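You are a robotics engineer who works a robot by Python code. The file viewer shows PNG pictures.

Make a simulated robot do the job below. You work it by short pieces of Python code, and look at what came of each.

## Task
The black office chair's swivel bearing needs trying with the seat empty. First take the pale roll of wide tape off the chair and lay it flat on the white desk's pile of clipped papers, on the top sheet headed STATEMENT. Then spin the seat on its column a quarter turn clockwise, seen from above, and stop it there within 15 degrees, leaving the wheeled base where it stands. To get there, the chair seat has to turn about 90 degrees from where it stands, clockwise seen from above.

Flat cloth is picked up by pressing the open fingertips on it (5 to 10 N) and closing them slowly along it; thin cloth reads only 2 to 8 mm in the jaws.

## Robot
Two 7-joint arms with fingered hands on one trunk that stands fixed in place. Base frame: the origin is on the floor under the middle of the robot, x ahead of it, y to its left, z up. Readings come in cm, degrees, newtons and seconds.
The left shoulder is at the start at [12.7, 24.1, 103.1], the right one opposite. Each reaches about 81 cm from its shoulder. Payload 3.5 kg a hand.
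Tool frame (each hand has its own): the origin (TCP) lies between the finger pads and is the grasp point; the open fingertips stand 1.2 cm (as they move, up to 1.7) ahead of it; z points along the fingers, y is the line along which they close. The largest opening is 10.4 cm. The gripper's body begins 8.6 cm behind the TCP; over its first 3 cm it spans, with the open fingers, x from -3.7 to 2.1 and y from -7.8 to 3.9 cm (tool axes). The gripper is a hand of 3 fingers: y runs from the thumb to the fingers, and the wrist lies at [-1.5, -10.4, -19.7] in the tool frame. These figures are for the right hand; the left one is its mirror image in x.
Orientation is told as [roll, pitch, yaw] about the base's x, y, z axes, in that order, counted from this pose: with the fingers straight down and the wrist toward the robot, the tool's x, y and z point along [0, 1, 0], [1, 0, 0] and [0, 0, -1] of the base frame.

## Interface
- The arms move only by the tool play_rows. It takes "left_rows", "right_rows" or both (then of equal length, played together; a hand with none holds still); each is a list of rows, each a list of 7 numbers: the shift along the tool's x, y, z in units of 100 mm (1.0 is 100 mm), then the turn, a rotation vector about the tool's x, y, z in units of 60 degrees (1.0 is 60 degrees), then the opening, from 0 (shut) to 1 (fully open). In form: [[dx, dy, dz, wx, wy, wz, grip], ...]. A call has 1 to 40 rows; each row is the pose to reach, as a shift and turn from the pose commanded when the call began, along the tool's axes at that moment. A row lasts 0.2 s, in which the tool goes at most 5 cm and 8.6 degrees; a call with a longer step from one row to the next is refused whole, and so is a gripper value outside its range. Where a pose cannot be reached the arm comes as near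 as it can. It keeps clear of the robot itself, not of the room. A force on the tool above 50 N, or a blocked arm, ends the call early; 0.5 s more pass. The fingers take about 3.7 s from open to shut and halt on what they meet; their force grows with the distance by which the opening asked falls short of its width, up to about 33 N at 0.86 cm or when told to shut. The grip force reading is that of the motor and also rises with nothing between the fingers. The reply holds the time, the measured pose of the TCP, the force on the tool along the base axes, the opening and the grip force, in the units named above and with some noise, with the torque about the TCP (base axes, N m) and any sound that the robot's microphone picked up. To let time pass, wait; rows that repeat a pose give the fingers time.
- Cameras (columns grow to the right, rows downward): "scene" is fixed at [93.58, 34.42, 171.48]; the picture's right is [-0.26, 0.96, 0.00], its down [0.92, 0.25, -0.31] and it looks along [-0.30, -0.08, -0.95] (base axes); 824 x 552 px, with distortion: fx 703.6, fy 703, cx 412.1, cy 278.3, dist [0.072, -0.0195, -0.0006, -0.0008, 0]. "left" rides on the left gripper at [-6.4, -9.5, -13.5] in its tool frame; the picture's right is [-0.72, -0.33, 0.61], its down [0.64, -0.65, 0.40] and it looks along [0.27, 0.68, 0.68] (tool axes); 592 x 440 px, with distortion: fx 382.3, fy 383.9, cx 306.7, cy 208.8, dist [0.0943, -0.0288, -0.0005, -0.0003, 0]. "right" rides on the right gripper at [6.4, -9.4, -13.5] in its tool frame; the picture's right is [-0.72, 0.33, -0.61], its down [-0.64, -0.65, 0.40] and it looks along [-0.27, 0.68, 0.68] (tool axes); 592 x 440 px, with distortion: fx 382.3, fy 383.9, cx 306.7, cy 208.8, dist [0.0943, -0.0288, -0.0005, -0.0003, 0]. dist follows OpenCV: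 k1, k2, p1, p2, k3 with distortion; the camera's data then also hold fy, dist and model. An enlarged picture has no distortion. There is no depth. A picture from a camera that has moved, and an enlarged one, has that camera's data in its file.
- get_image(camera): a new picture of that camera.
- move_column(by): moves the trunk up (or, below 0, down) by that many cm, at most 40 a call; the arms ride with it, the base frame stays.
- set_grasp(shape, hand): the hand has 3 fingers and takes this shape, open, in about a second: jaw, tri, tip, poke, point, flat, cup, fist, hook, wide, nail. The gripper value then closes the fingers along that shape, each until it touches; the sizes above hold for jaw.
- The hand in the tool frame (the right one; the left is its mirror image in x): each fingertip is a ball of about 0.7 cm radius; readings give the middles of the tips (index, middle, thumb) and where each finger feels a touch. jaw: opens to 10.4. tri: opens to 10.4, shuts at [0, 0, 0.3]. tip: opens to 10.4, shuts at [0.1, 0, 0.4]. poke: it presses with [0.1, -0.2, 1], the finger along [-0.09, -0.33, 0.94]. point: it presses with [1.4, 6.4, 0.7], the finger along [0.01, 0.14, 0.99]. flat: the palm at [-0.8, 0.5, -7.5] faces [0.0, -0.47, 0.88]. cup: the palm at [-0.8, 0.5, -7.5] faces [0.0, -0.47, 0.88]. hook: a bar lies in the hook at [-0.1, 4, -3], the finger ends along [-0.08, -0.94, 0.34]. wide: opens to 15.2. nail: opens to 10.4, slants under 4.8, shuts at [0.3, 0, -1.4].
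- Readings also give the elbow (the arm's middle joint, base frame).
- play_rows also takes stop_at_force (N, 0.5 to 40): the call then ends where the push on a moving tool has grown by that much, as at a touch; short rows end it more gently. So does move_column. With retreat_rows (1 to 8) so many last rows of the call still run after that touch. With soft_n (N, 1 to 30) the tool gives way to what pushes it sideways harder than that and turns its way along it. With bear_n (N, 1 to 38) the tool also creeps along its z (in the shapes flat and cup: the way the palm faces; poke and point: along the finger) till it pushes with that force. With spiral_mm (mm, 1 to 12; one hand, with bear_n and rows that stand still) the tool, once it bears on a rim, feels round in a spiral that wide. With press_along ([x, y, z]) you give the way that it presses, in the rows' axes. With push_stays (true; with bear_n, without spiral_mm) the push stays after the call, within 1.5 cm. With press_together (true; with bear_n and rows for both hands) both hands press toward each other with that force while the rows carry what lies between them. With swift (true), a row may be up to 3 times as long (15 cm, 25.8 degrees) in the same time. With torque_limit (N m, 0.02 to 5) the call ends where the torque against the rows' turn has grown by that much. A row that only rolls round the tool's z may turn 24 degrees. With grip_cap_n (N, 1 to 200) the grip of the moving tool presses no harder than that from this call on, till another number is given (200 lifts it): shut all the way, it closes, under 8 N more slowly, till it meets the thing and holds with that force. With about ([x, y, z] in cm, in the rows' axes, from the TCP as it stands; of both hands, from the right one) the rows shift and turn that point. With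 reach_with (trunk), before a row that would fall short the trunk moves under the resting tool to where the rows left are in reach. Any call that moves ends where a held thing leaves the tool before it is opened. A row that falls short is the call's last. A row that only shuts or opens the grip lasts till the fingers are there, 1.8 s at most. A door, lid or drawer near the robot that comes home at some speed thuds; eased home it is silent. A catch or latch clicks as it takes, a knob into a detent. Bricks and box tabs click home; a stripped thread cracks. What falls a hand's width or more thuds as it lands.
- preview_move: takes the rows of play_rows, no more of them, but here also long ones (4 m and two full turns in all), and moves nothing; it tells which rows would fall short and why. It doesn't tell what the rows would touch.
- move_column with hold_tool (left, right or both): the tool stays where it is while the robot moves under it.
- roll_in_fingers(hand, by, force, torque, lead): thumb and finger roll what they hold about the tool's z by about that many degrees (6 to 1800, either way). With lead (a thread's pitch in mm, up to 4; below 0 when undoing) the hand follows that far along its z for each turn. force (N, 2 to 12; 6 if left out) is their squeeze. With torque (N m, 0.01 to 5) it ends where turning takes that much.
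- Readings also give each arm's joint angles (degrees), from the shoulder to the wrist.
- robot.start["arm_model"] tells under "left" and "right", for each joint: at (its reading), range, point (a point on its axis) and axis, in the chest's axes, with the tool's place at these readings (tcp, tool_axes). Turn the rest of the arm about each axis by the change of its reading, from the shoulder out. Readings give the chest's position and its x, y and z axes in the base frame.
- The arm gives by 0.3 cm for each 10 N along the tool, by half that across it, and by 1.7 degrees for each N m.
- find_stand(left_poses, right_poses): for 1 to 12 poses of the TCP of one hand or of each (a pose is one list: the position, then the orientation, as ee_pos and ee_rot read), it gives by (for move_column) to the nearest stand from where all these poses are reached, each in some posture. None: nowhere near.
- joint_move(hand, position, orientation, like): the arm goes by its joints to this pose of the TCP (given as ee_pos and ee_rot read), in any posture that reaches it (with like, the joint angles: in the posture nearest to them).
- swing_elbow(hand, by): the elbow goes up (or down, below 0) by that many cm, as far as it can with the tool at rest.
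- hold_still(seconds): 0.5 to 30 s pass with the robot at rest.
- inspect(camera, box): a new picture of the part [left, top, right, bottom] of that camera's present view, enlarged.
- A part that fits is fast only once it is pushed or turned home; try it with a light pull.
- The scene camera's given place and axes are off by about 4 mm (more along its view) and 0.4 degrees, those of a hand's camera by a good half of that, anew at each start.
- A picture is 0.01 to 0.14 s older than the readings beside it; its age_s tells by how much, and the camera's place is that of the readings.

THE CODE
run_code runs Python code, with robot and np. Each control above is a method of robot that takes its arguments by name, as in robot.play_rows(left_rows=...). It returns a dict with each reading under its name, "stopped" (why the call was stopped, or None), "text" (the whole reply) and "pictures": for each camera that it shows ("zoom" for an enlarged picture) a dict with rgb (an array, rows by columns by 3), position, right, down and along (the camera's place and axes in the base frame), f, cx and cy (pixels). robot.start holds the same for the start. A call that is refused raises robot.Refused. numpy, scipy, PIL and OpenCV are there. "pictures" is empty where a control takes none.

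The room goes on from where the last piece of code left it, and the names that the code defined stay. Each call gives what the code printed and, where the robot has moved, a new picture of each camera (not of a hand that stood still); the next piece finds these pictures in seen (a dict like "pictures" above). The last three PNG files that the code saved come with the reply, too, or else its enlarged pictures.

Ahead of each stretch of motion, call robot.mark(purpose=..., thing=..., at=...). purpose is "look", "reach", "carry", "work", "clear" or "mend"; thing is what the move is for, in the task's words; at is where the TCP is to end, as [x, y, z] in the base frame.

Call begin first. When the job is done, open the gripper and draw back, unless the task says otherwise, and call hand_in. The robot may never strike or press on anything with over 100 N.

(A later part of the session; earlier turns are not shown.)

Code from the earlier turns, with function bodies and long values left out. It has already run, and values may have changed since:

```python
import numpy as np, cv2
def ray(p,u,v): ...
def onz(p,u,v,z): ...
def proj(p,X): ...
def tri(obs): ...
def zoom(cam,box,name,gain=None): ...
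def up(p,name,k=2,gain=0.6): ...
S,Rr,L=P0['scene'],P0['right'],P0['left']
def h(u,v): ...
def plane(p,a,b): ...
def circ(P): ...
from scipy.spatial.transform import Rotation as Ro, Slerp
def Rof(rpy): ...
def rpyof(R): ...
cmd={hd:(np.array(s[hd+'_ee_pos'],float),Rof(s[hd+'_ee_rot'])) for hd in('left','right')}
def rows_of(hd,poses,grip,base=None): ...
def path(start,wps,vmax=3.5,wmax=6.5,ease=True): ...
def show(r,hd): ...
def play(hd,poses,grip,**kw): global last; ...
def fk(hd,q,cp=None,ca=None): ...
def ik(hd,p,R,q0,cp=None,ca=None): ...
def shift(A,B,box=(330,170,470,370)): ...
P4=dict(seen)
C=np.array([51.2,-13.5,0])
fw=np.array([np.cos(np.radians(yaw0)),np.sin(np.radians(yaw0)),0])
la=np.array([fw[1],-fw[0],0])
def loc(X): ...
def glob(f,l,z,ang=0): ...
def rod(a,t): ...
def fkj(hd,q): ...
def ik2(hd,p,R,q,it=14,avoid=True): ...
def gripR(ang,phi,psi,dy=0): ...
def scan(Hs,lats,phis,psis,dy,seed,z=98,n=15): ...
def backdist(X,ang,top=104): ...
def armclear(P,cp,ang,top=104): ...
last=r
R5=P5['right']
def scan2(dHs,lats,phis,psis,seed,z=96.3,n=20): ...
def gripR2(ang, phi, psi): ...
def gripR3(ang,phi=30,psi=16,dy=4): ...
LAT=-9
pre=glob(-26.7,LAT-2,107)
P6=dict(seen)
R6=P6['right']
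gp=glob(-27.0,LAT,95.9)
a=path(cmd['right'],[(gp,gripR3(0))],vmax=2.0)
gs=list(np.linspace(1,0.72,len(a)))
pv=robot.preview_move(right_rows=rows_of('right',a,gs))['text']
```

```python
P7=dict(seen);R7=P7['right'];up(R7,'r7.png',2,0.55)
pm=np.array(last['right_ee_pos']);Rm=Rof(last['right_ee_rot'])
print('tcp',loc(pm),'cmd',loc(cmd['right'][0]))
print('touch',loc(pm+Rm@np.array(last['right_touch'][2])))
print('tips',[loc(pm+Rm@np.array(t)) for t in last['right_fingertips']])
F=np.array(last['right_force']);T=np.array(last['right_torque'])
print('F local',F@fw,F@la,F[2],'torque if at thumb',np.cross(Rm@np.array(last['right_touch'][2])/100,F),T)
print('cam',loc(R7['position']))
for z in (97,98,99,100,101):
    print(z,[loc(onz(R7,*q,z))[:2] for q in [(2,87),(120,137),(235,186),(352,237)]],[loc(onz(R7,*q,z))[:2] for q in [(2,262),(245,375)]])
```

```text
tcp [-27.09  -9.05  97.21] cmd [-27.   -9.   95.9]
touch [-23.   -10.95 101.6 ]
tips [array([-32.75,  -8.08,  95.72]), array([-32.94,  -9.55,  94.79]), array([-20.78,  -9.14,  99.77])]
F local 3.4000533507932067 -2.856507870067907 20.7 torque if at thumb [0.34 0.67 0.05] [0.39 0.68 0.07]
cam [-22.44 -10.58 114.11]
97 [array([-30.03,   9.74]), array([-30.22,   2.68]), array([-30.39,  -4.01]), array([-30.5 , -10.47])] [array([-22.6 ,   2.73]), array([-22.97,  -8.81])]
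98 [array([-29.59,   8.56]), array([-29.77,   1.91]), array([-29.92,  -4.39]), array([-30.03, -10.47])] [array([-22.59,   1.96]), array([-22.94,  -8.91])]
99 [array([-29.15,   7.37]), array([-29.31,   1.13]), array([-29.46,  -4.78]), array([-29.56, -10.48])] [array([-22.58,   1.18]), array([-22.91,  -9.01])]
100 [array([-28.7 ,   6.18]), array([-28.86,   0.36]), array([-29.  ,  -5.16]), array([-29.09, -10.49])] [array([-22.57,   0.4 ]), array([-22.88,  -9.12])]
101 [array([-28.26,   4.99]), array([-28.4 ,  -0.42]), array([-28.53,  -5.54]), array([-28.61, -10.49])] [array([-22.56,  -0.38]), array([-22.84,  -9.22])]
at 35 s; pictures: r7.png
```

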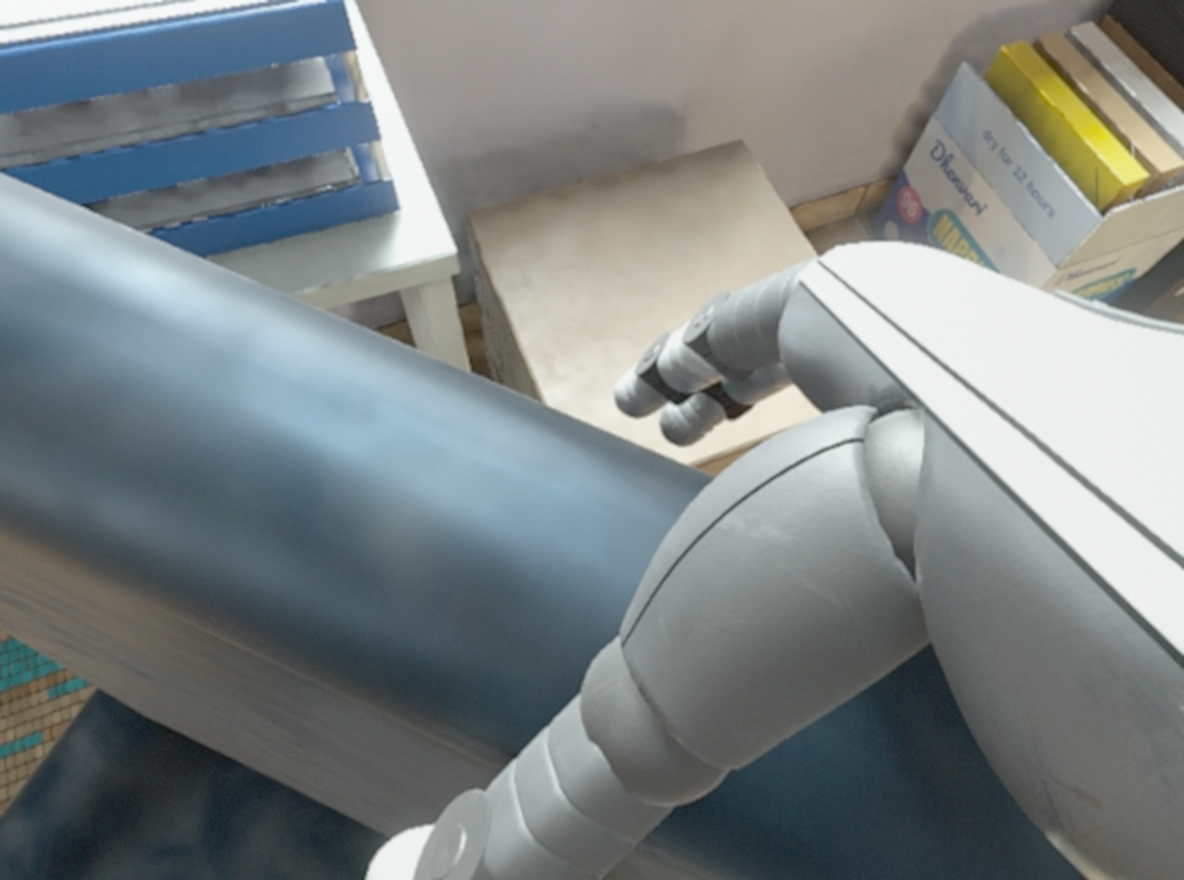

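```python
for lat,phi,psi,dy,z in [(-9,30,16,4,97.8),(-8,30,16,4,97.8),(-8,30,14,5,97.8),(-7,30,12,5,97.8),(-7,30,14,5,98.2),(-8,30,16,5,98.2)]:
    G=lambda a:gripR3(a,phi,psi,dy)
    ps=[(glob(-26.5,lat,z,-a),G(a)) for a in range(0,94,3)]
    print((lat,phi,psi,dy,z),len(ps),robot.preview_move(right_rows=rows_of('right',ps,0.5))['text'].split('\n')[0][:160])
```

```text
(-9, 30, 16, 4, 97.8) 32 right hand would fall short: row 32 (row 32: the arm would meet the robot's body; short by 0.9 cm and 2.0 degrees; another posture of the arm reaches the last p
(-8, 30, 16, 4, 97.8) 32 right hand would fall short: row 32 (row 32: the arm would meet the robot's body; short by 0.6 cm and 1.0 degrees; another posture of the arm reaches the last p
(-8, 30, 14, 5, 97.8) 32 right hand would fall short: row 32 (row 32: the arm would meet the robot's body; short by 1.0 cm and 2.0 degrees; another posture of the arm reaches the last p
(-7, 30, 12, 5, 97.8) 32 right hand would fall short: row 32 (row 32: the arm would meet the robot's body; short by 1.3 cm and 3.0 degrees; another posture of the arm reaches the last p
(-7, 30, 14, 5, 98.2) 32 right hand would fall short: row 32 (row 32: the arm would meet the robot's body; short by 1.0 cm and 2.0 degrees; another posture of the arm reaches the last p
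(-8, 30, 16, 5, 98.2) 32 right hand would fall short: row 32 (row 32: the arm would meet the robot's body; short by 0.6 cm and 1.0 degrees; another posture of the arm reaches the last p
at 38 s; pictures: scene
```

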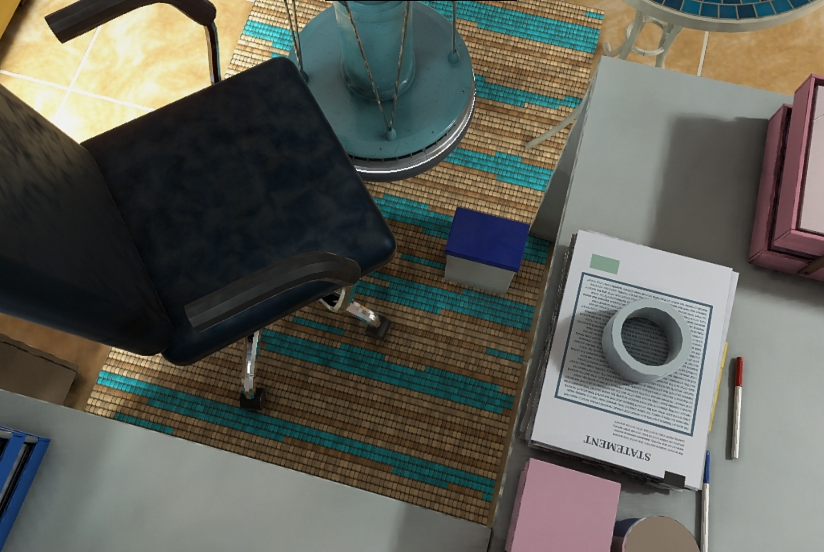

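```python
gp=glob(-26.4,LAT,97.9);Rq=gripR3(0,30,14,4)
robot.mark(purpose='mend',thing="black office chair's backrest",at=[float(round(x,1)) for x in gp])
a=path(cmd['right'],[(gp,Rq)],vmax=0.8,ease=False)
r=play('right',a+[a[-1]]*3,[0.72]*len(a)+[0.25]*3,grip_cap_n=18);show(r,'right')
pm=np.array(r['right_ee_pos']);Rm=Rof(r['right_ee_rot'])
print('tcp',loc(pm),[None if t is None else loc(pm+Rm@np.array(t)) for t in r.get('right_touch',[])])
```

```text
t 41.3 stopped None
  right_ee_pos [62.3, -39.08, 98.16]
  right_ee_rot [30.2, 13.5, -44.1]
  right_force [-2.4, 1.3, 2.4]
  right_mean force [-2.48, 1.24, 2.21]
  right_torque [-0.24, -0.14, -0.22]
  right_opening 8.32
  right_finger_force 18.0
  right_shape wide
  right_fingertips [[0.58, 4.19, 0.35], [-1.14, 4.32, 0.4], [0.0, -5.36, 0.3]]
  right_touch [[0.6, 3.79, 0.53], [-1.11, 3.77, 0.44], [0.11, -4.11, -2.96]]
  right_joint angles [45.0, 31.3, -28.2, 44.9, 44.9, -46.6, 51.3]
  right_elbow [23.06, -38.52, 122.0]
  trunk travel left (down, up) [-49.1, 26.3]
  chest position [0.75, 0.06, 139.89]
tcp [-26.41  -8.96  98.16] [array([-30.  ,  -7.94,  97.12]), array([-29.89,  -9.47,  96.37]), array([-23.12, -10.57, 101.66])]
at 41 s; pictures: scene, right
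```

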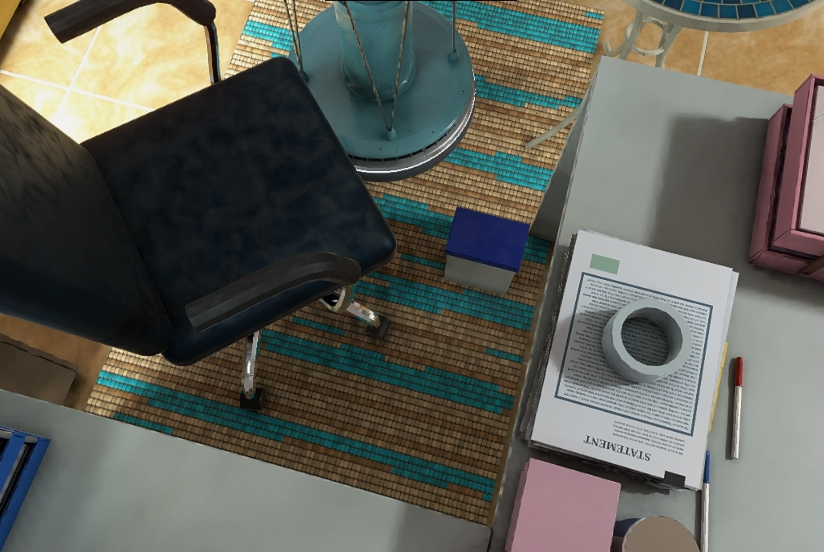

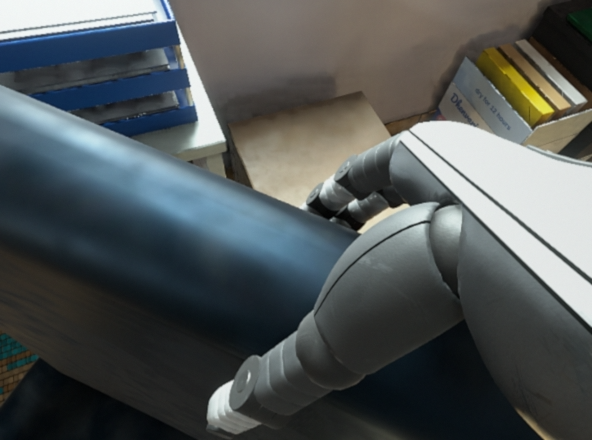

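```python
P8=dict(seen)
def arc(start,Cc,tot,step=3.0):
    n=int(np.ceil(tot/step))+3;w=np.ones(n);w[0]=w[-1]=0.25;w[1]=w[-2]=0.5;w[2]=w[-3]=0.78
    out=[]
    for a in np.cumsum(w)/w.sum()*tot:
        Z=Ro.from_euler('z',-a,degrees=True).as_matrix();out.append((Cc+Z@(start[0]-Cc),Z@start[1]))
    return out
robot.mark(purpose='work',thing="black office chair's seat",at=[float(round(x,1)) for x in glob(-26.4,LAT,97.9,-89)])
a=arc(cmd['right'],C,30)
r=play('right',a,0.25);show(r,'right')
F=Ro.from_euler('z',30,degrees=True).apply(r['right_force']);print('F local',F@fw,F@la,F[2])
```

```text
t 44.3 stopped None
  right_ee_pos [48.19, -41.37, 97.99]
  right_ee_rot [29.9, 13.3, -74.5]
  right_force [3.5, -0.9, 3.0]
  right_torque [-0.24, 0.12, -0.21]
  right_opening 8.14
  right_finger_force 18.2
  right_shape wide
  right_fingertips [[0.58, 4.19, 0.35], [-0.95, 4.32, 0.45], [0.13, -5.12, 0.27]]
  right_touch [[0.65, 3.78, 0.48], [-1.01, 3.94, 0.53], [0.08, -4.05, -3.06]]
  right_joint angles [9.1, 44.7, -17.6, 97.2, 16.3, -67.7, 110.9]
  right_elbow [8.45, -44.69, 118.0]
  trunk travel left (down, up) [-49.1, 26.3]
  chest position [0.94, 0.01, 139.75]
F local -1.6193110924513463 3.230763313191486 3.0
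at 44 s; pictures: scene, right
```

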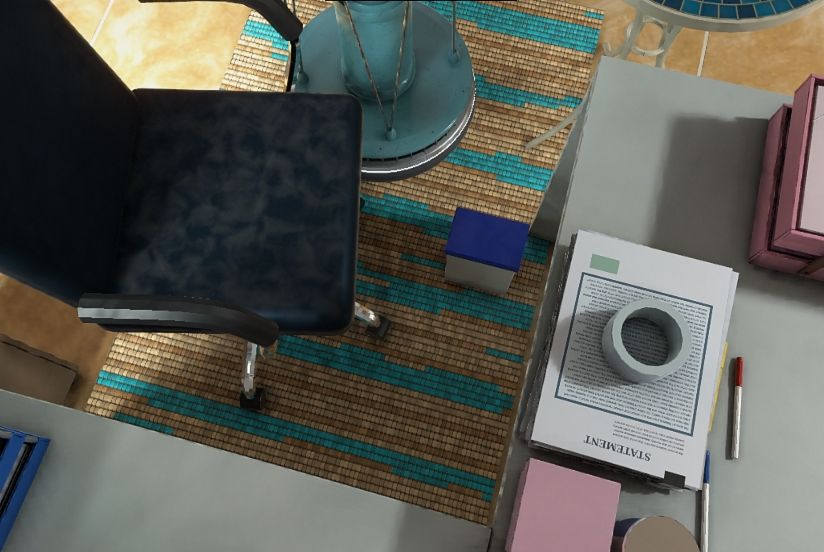

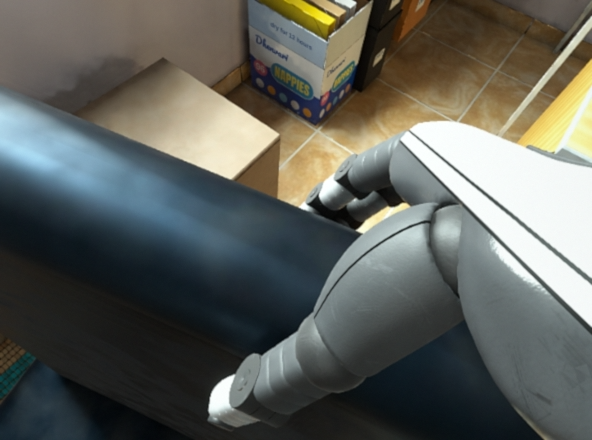

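```python
P9=dict(seen)
def edge_yaw(p,a,b,z=51):
    d=onz(p,*b,z)-onz(p,*a,z);return np.degrees(np.arctan2(d[1],d[0]))
print('start near edge',edge_yaw(S,(100,133),(270,61)),'now',edge_yaw(S,(140,89),(340,94)))
print('start front edge',edge_yaw(S,(303,72),(391,238)),'now',edge_yaw(S,(362,110),(354,310)))
print('arm rear',onz(S,*h(368,640),76),onz(S,78,308,76),glob(*loc(onz(S,*h(368,640),76)),-31))
print('castor shifts px',shift(S['rgb'],P9['scene']['rgb'],(238,372,266,412))[0],shift(S['rgb'],P9['scene']['rgb'],(362,308,392,340))[0])
a=arc(cmd['right'],C,59)
print(len(a),robot.preview_move(right_rows=rows_of('right',a,0.25))['text'])
```

```text
start near edge 132.98945565324428 now 104.23801026643075
start front edge 42.009468029774 now 14.481241745592415
arm rear [77.76 -2.79 76.  ] [ 79.94 -17.32  76.  ] [ 79.48 -18.    76.  ]
castor shifts px [0.   0.06] [-0.02 -0.03]
23 every row is in reach
right fingertips at the last pose, as now bent (base frame): [[23.7, -28.4, 96.8], [22.7, -27.4, 96.0], [29.5, -21.4, 98.9]]
at 44 s; pictures: scene
```

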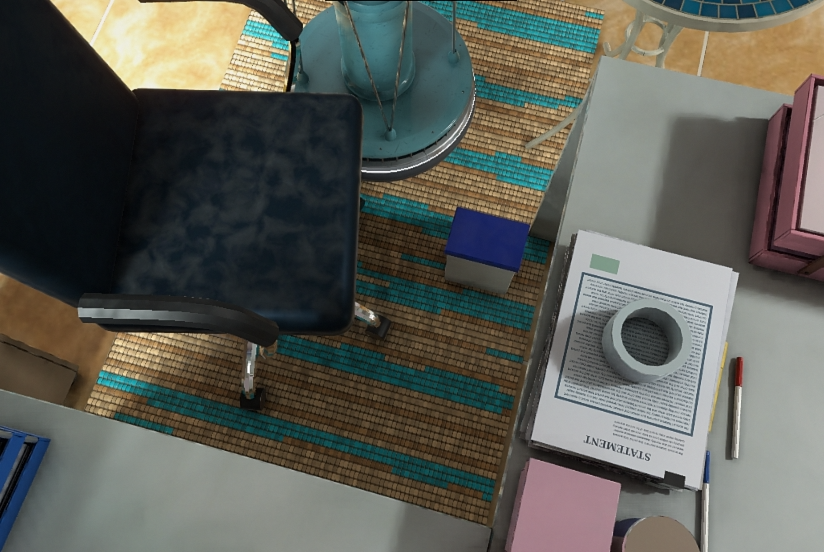

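```python
for tot in (61,60,59):
    a=arc(cmd['right'],C,tot)
    pv=robot.preview_move(right_rows=rows_of('right',a,0.25))['text'];print(tot,pv.split('\n')[0])
    if 'every row' in pv: break
r=play('right',a,0.25);print(r['text'])
```

```text
61 right hand would fall short: row 23, 24 (row 23: the arm would meet the robot's body; short by 0.3 cm and 1.0 degrees; another posture of the arm reaches the last pose; with reach_with the robot looks for a place from which the rows are in reach)
60 every row is in reach
time_s: 49.1
left_ee_pos: [58.13, 51.0, 132.89]
left_ee_rot: [-0.3, 0.3, 13.8]
left_force: [-0.1, -0.3, 0.1]
left_torque: [0.0, 0.01, -0.01]
left_opening: 14.44
left_finger_force: 0.0
left_shape: wide
left_fingertips: [[-0.57, 7.77, -1.09], [1.13, 8.0, -1.01], [0.0, -7.95, -1.11]]
left_joint angles: [78.7, 45.9, -26.1, 58.7, 42.9, -91.0, 4.7]
left_elbow: [25.0, 45.06, 137.39]
right_ee_pos: [25.71, -24.95, 98.06]
right_ee_rot: [30.0, 13.5, -134.7]
right_force: [3.7, -3.6, 6.2]
right_torque: [-0.08, 0.51, -0.47]
right_opening: 8.16
right_finger_force: 17.7
right_shape: wide
right_fingertips: [[0.58, 4.19, 0.35], [-0.95, 4.32, 0.45], [0.06, -5.28, 0.32]]
right_touch: [[0.63, 3.9, 0.44], [-0.99, 3.76, 0.48], [0.13, -4.15, -3.01]]
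right_joint angles: [-16.0, -2.6, -22.9, 124.1, -47.2, -116.3, 151.3]
right_elbow: [-3.58, -21.77, 110.27]
right joints allow a turn about the tool's z of: [0.0, -360.0]
trunk travel left (down, up): [-49.1, 26.3]
chest position: [0.93, 0.0, 139.68]
chest axes: [[0.9997, 0.0, -0.0254], [0.0, 1.0, 0.0003], [0.0254, -0.0003, 0.9997]]
at 49 s; pictures: scene, right
```

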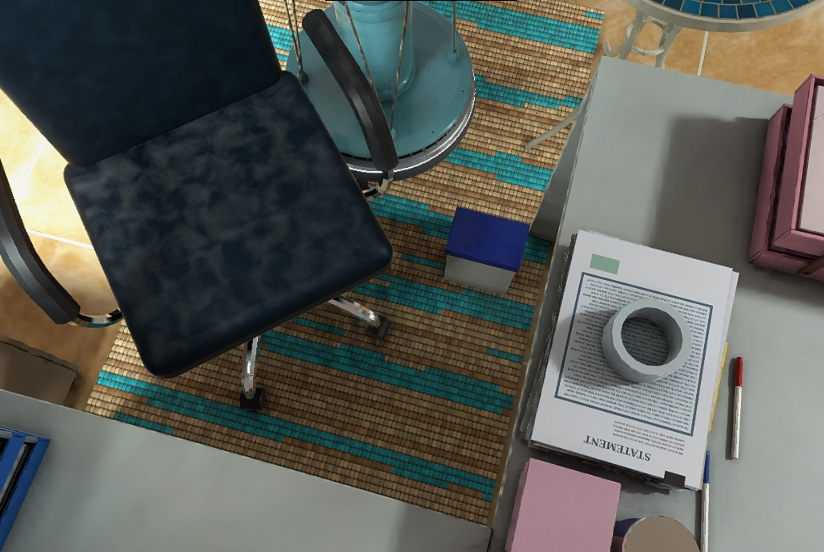

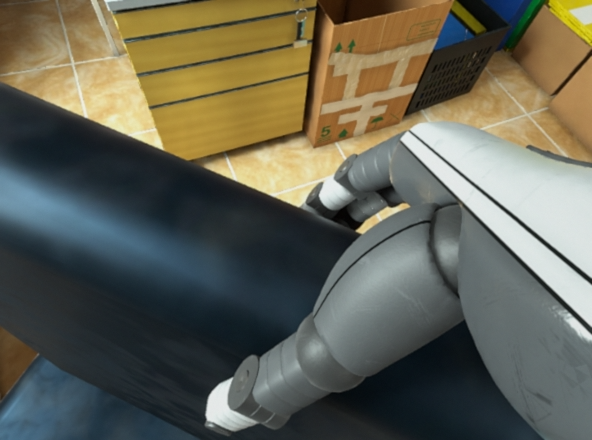

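```python
P10=dict(seen);up(P10['scene'],'s10.png',2,0.6)
print('front edge now',edge_yaw(S,(380,274),(180,375)),'(start 42.0)','side',edge_yaw(S,(68,190),(142,361)),'(start 132.5)')
print('castor shifts px',shift(S['rgb'],P10['scene']['rgb'],(238,372,266,412))[0],shift(S['rgb'],P10['scene']['rgb'],(362,308,392,340))[0])
p0,Rc=cmd['right']
la2=Ro.from_euler('z',-90,degrees=True).apply(la)
for d1,phi in [(3,30),(6,30),(6,22),(9,25)]:
    c=path(cmd['right'],[(p0+la2*d1+[0,0,8],gripR3(90,phi,14,4)),((42,-33,116),Rof([15,8,-95]))],vmax=2.5,wmax=6)
    print(d1,phi,len(c),robot.preview_move(right_rows=rows_of('right',c,1))['text'].split('\n')[0][:200])
```

```text
front edge now -46.41576179305042 (start 42.0) side 43.37722933188444 (start 132.5)
castor shifts px [0.   0.02] [-0.  0.]
3 30 13 right hand would fall short: row 1, 2, 3, 4, 5, 6, 7, 8, 9, 10, 11, 12, 13 (row 1: the arm would meet the robot's body; short by 0.9 cm and 0.0 degrees; another posture of the arm reaches the last pos
6 30 14 right hand would fall short: row 1, 2, 3, 4, 5, 6, 7, 8, 9, 10, 11, 12, 13, 14 (row 1: the arm would meet the robot's body; short by 0.8 cm and 0.0 degrees; another posture of the arm reaches the last
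6 22 13 right hand would fall short: row 1, 2, 3, 4, 5, 6, 7, 8, 9, 10, 11, 12, 13 (row 1: the arm would meet the robot's body; short by 0.9 cm and 1.0 degrees; another posture of the arm reaches the last pos
9 25 14 right hand would fall short: row 1, 2, 3, 4, 5, 6, 7, 8, 9, 10, 11, 12, 13, 14 (row 1: the arm would meet the robot's body; short by 0.9 cm and 0.0 degrees; another posture of the arm reaches the last
at 49 s; pictures: scene, s10.png
```

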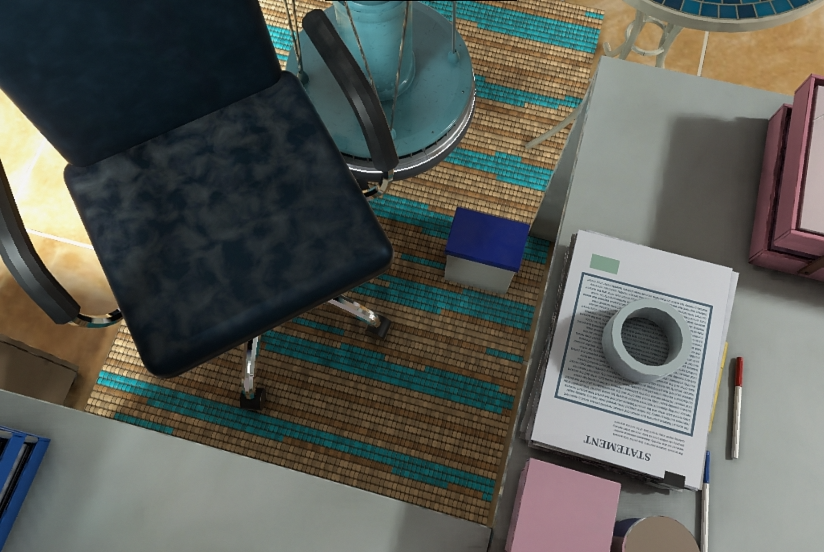

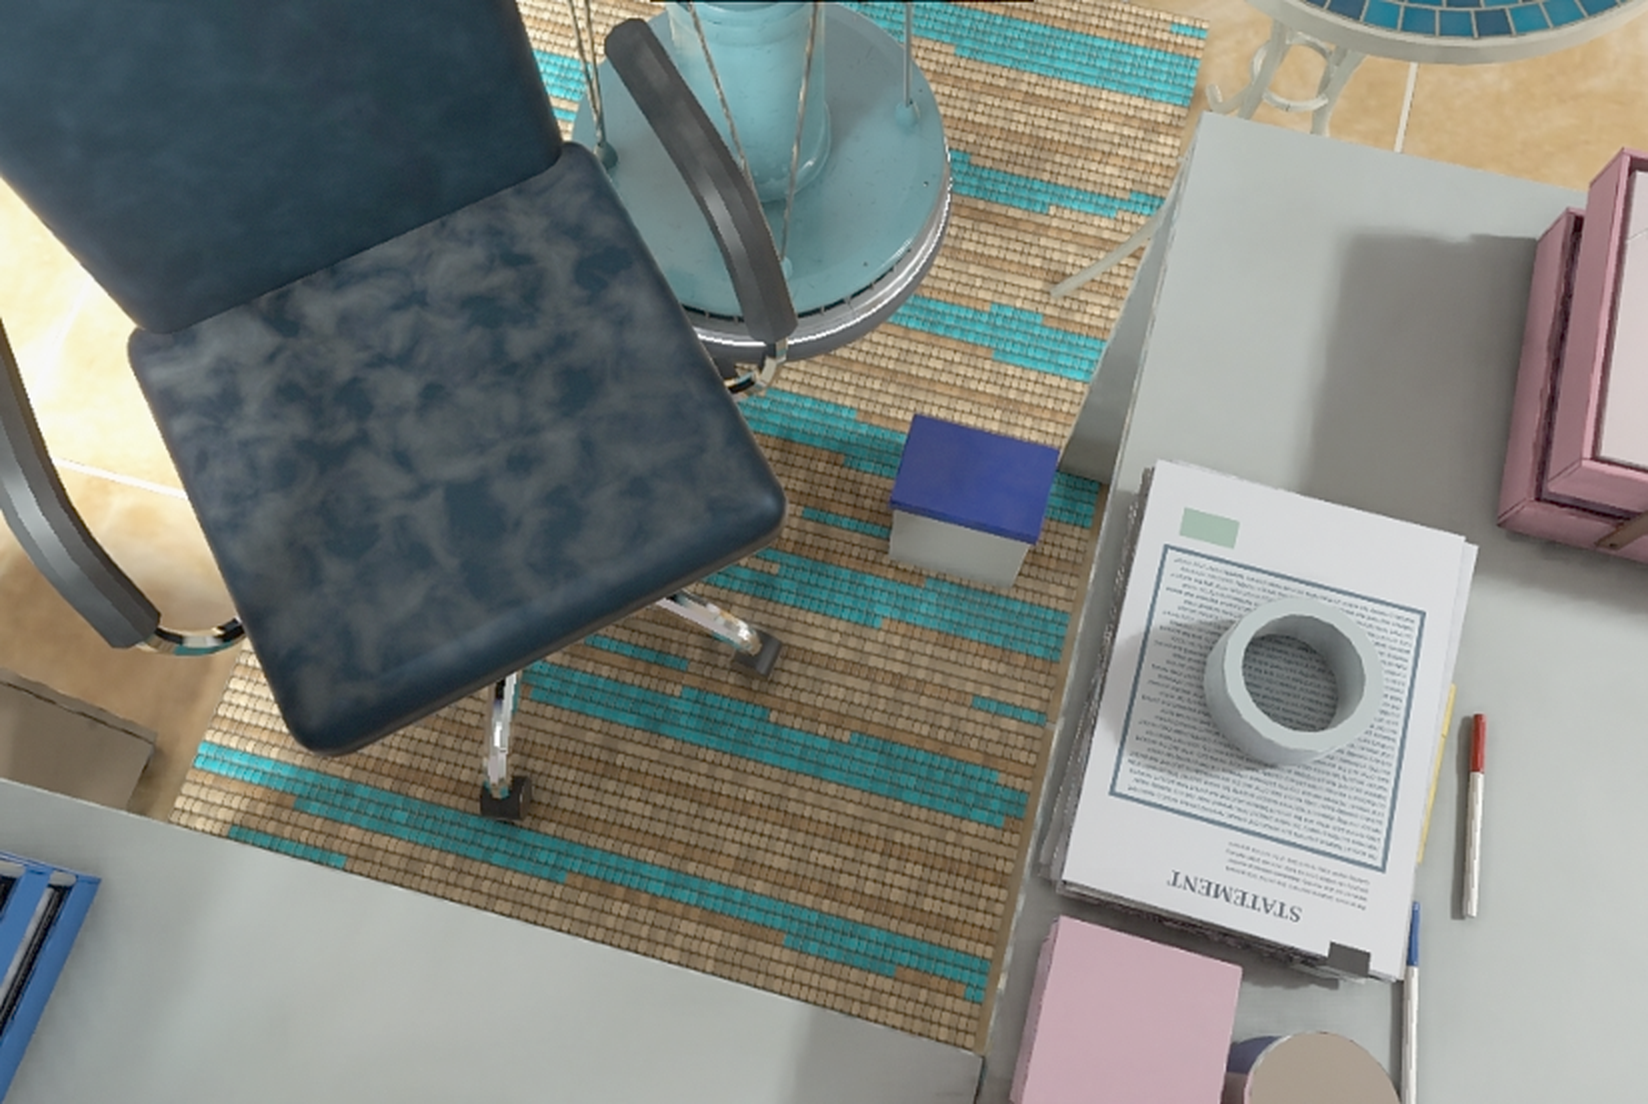

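```python
robot.mark(purpose='clear',thing="black office chair's backrest",at=[25.7,-25,116])
r=play('right',[cmd['right']]*2,0.92);show(r,'right')
if r['right_opening']>12.5 and np.linalg.norm(r['right_force'])<3:
    r=robot.move_column(by=18);last=r;print(r['text'])
    for hd in cmd: cmd[hd]=(np.array(r[hd+'_ee_pos'],float),Rof(r[hd+'_ee_rot']))
```

```text
t 52.5 stopped None
  right_ee_pos [25.71, -24.99, 98.1]
  right_ee_rot [29.7, 13.1, -135.3]
  right_force [0.6, -0.2, -0.2]
  right_mean force [0.52, 0.26, 0.69]
  right_torque [0.0, 0.05, 0.03]
  right_opening 13.96
  right_finger_force 0.1
  right_shape wide
  right_fingertips [[0.61, 7.7, -0.95], [-1.18, 7.7, -0.76], [0.03, -7.73, -0.82]]
  right_joint angles [-15.8, -3.4, -22.3, 123.4, -47.7, -116.3, 150.9]
  right_elbow [-3.34, -21.1, 110.3]
  trunk travel left (down, up) [-49.3, 26.2]
  chest position [0.81, -0.15, 139.85]
time_s: 55.2
left_ee_pos: [58.13, 51.03, 151.01]
left_ee_rot: [-0.3, 0.3, 13.8]
left_force: [-0.8, 0.3, 0.0]
left_torque: [-0.01, 0.0, 0.0]
left_opening: 14.44
left_finger_force: 0.2
left_shape: wide
left_fingertips: [[-0.57, 7.77, -1.09], [1.13, 8.0, -1.01], [0.0, -7.95, -1.11]]
left_joint angles: [76.3, 39.8, -15.0, 55.4, 32.0, -92.7, -0.7]
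left_elbow: [25.85, 42.8, 154.99]
right_ee_pos: [25.83, -24.71, 115.76]
right_ee_rot: [30.2, 14.1, -133.7]
right_force: [-0.1, 0.1, 0.4]
right_torque: [0.01, 0.03, -0.03]
right_opening: 13.96
right_finger_force: 0.1
right_shape: wide
right_fingertips: [[0.61, 7.7, -0.95], [-1.18, 7.7, -0.76], [0.03, -7.73, -0.82]]
right_joint angles: [-16.3, -2.6, -22.8, 122.5, -46.4, -115.1, 151.5]
right_elbow: [-3.95, -21.59, 128.09]
trunk travel left (down, up): [-67.3, 8.2]
chest position: [0.02, -0.08, 157.84]
chest axes: [[1.0, 0.0, -0.0016], [0.0, 1.0, -0.0001], [0.0016, 0.0001, 1.0]]
at 55 s; pictures: scene, right, left
```

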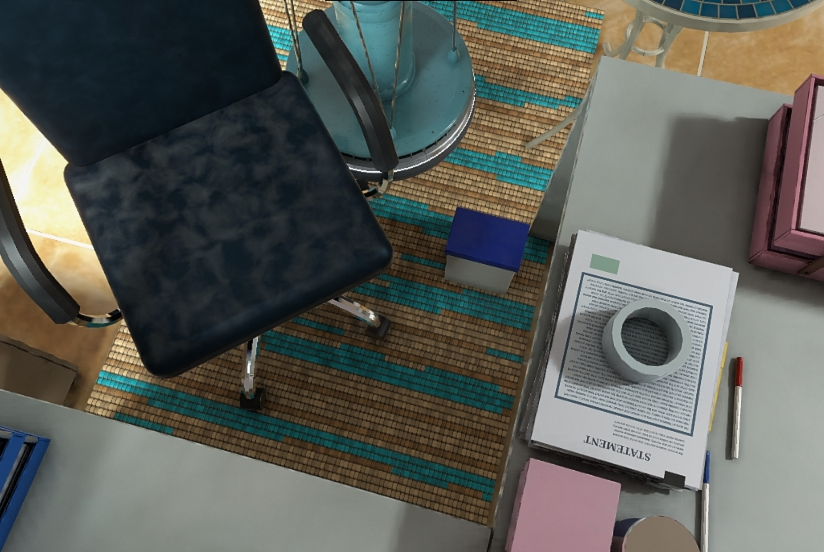

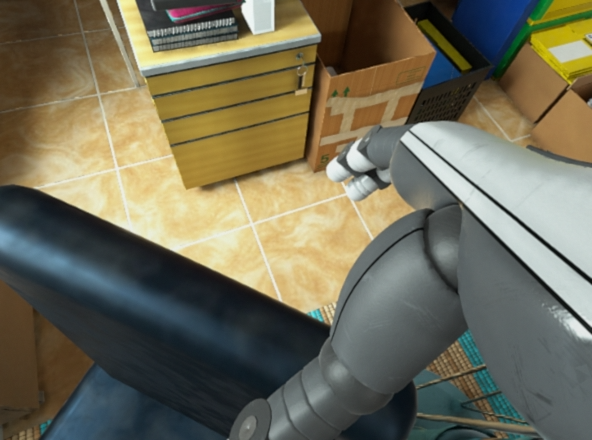

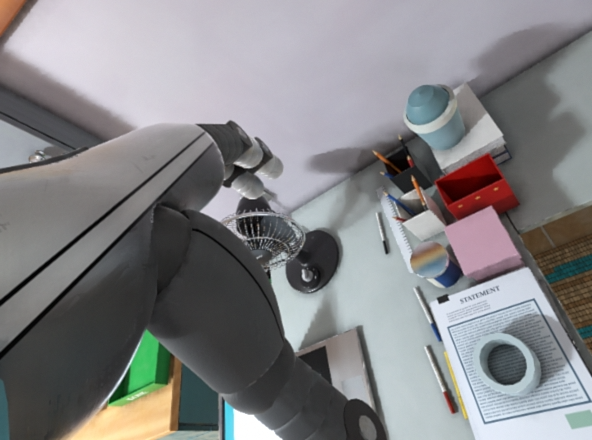

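```python
E=robot.get_image(camera='scene')['pictures']['scene']['rgb']
print('seat since release',shift(P10['scene']['rgb'],E,(120,300,220,385))[0])
for n_,b_ in dict(castor1=(238,372,266,412),castor2=(362,308,392,340),papers=(560,420,700,495),bluebox=(440,200,535,295),pen=(722,350,752,465)).items(): print(n_,shift(S['rgb'],E,b_)[0])
print('roll',shift(P4['scene']['rgb'],E,(595,290,700,390))[0])
```

```text
seat since release [-0.18 -0.04]
castor1 [-0.01  0.03]
castor2 [-0.03 -0.01]
papers [-0.04 -0.02]
bluebox [-0.08 -0.1 ]
pen [0.01 0.01]
roll [ 0.09 -0.12]
at 55 s; pictures: none, as the robot has not moved
```

Request:
hand_in()

```text
Handed in.
```

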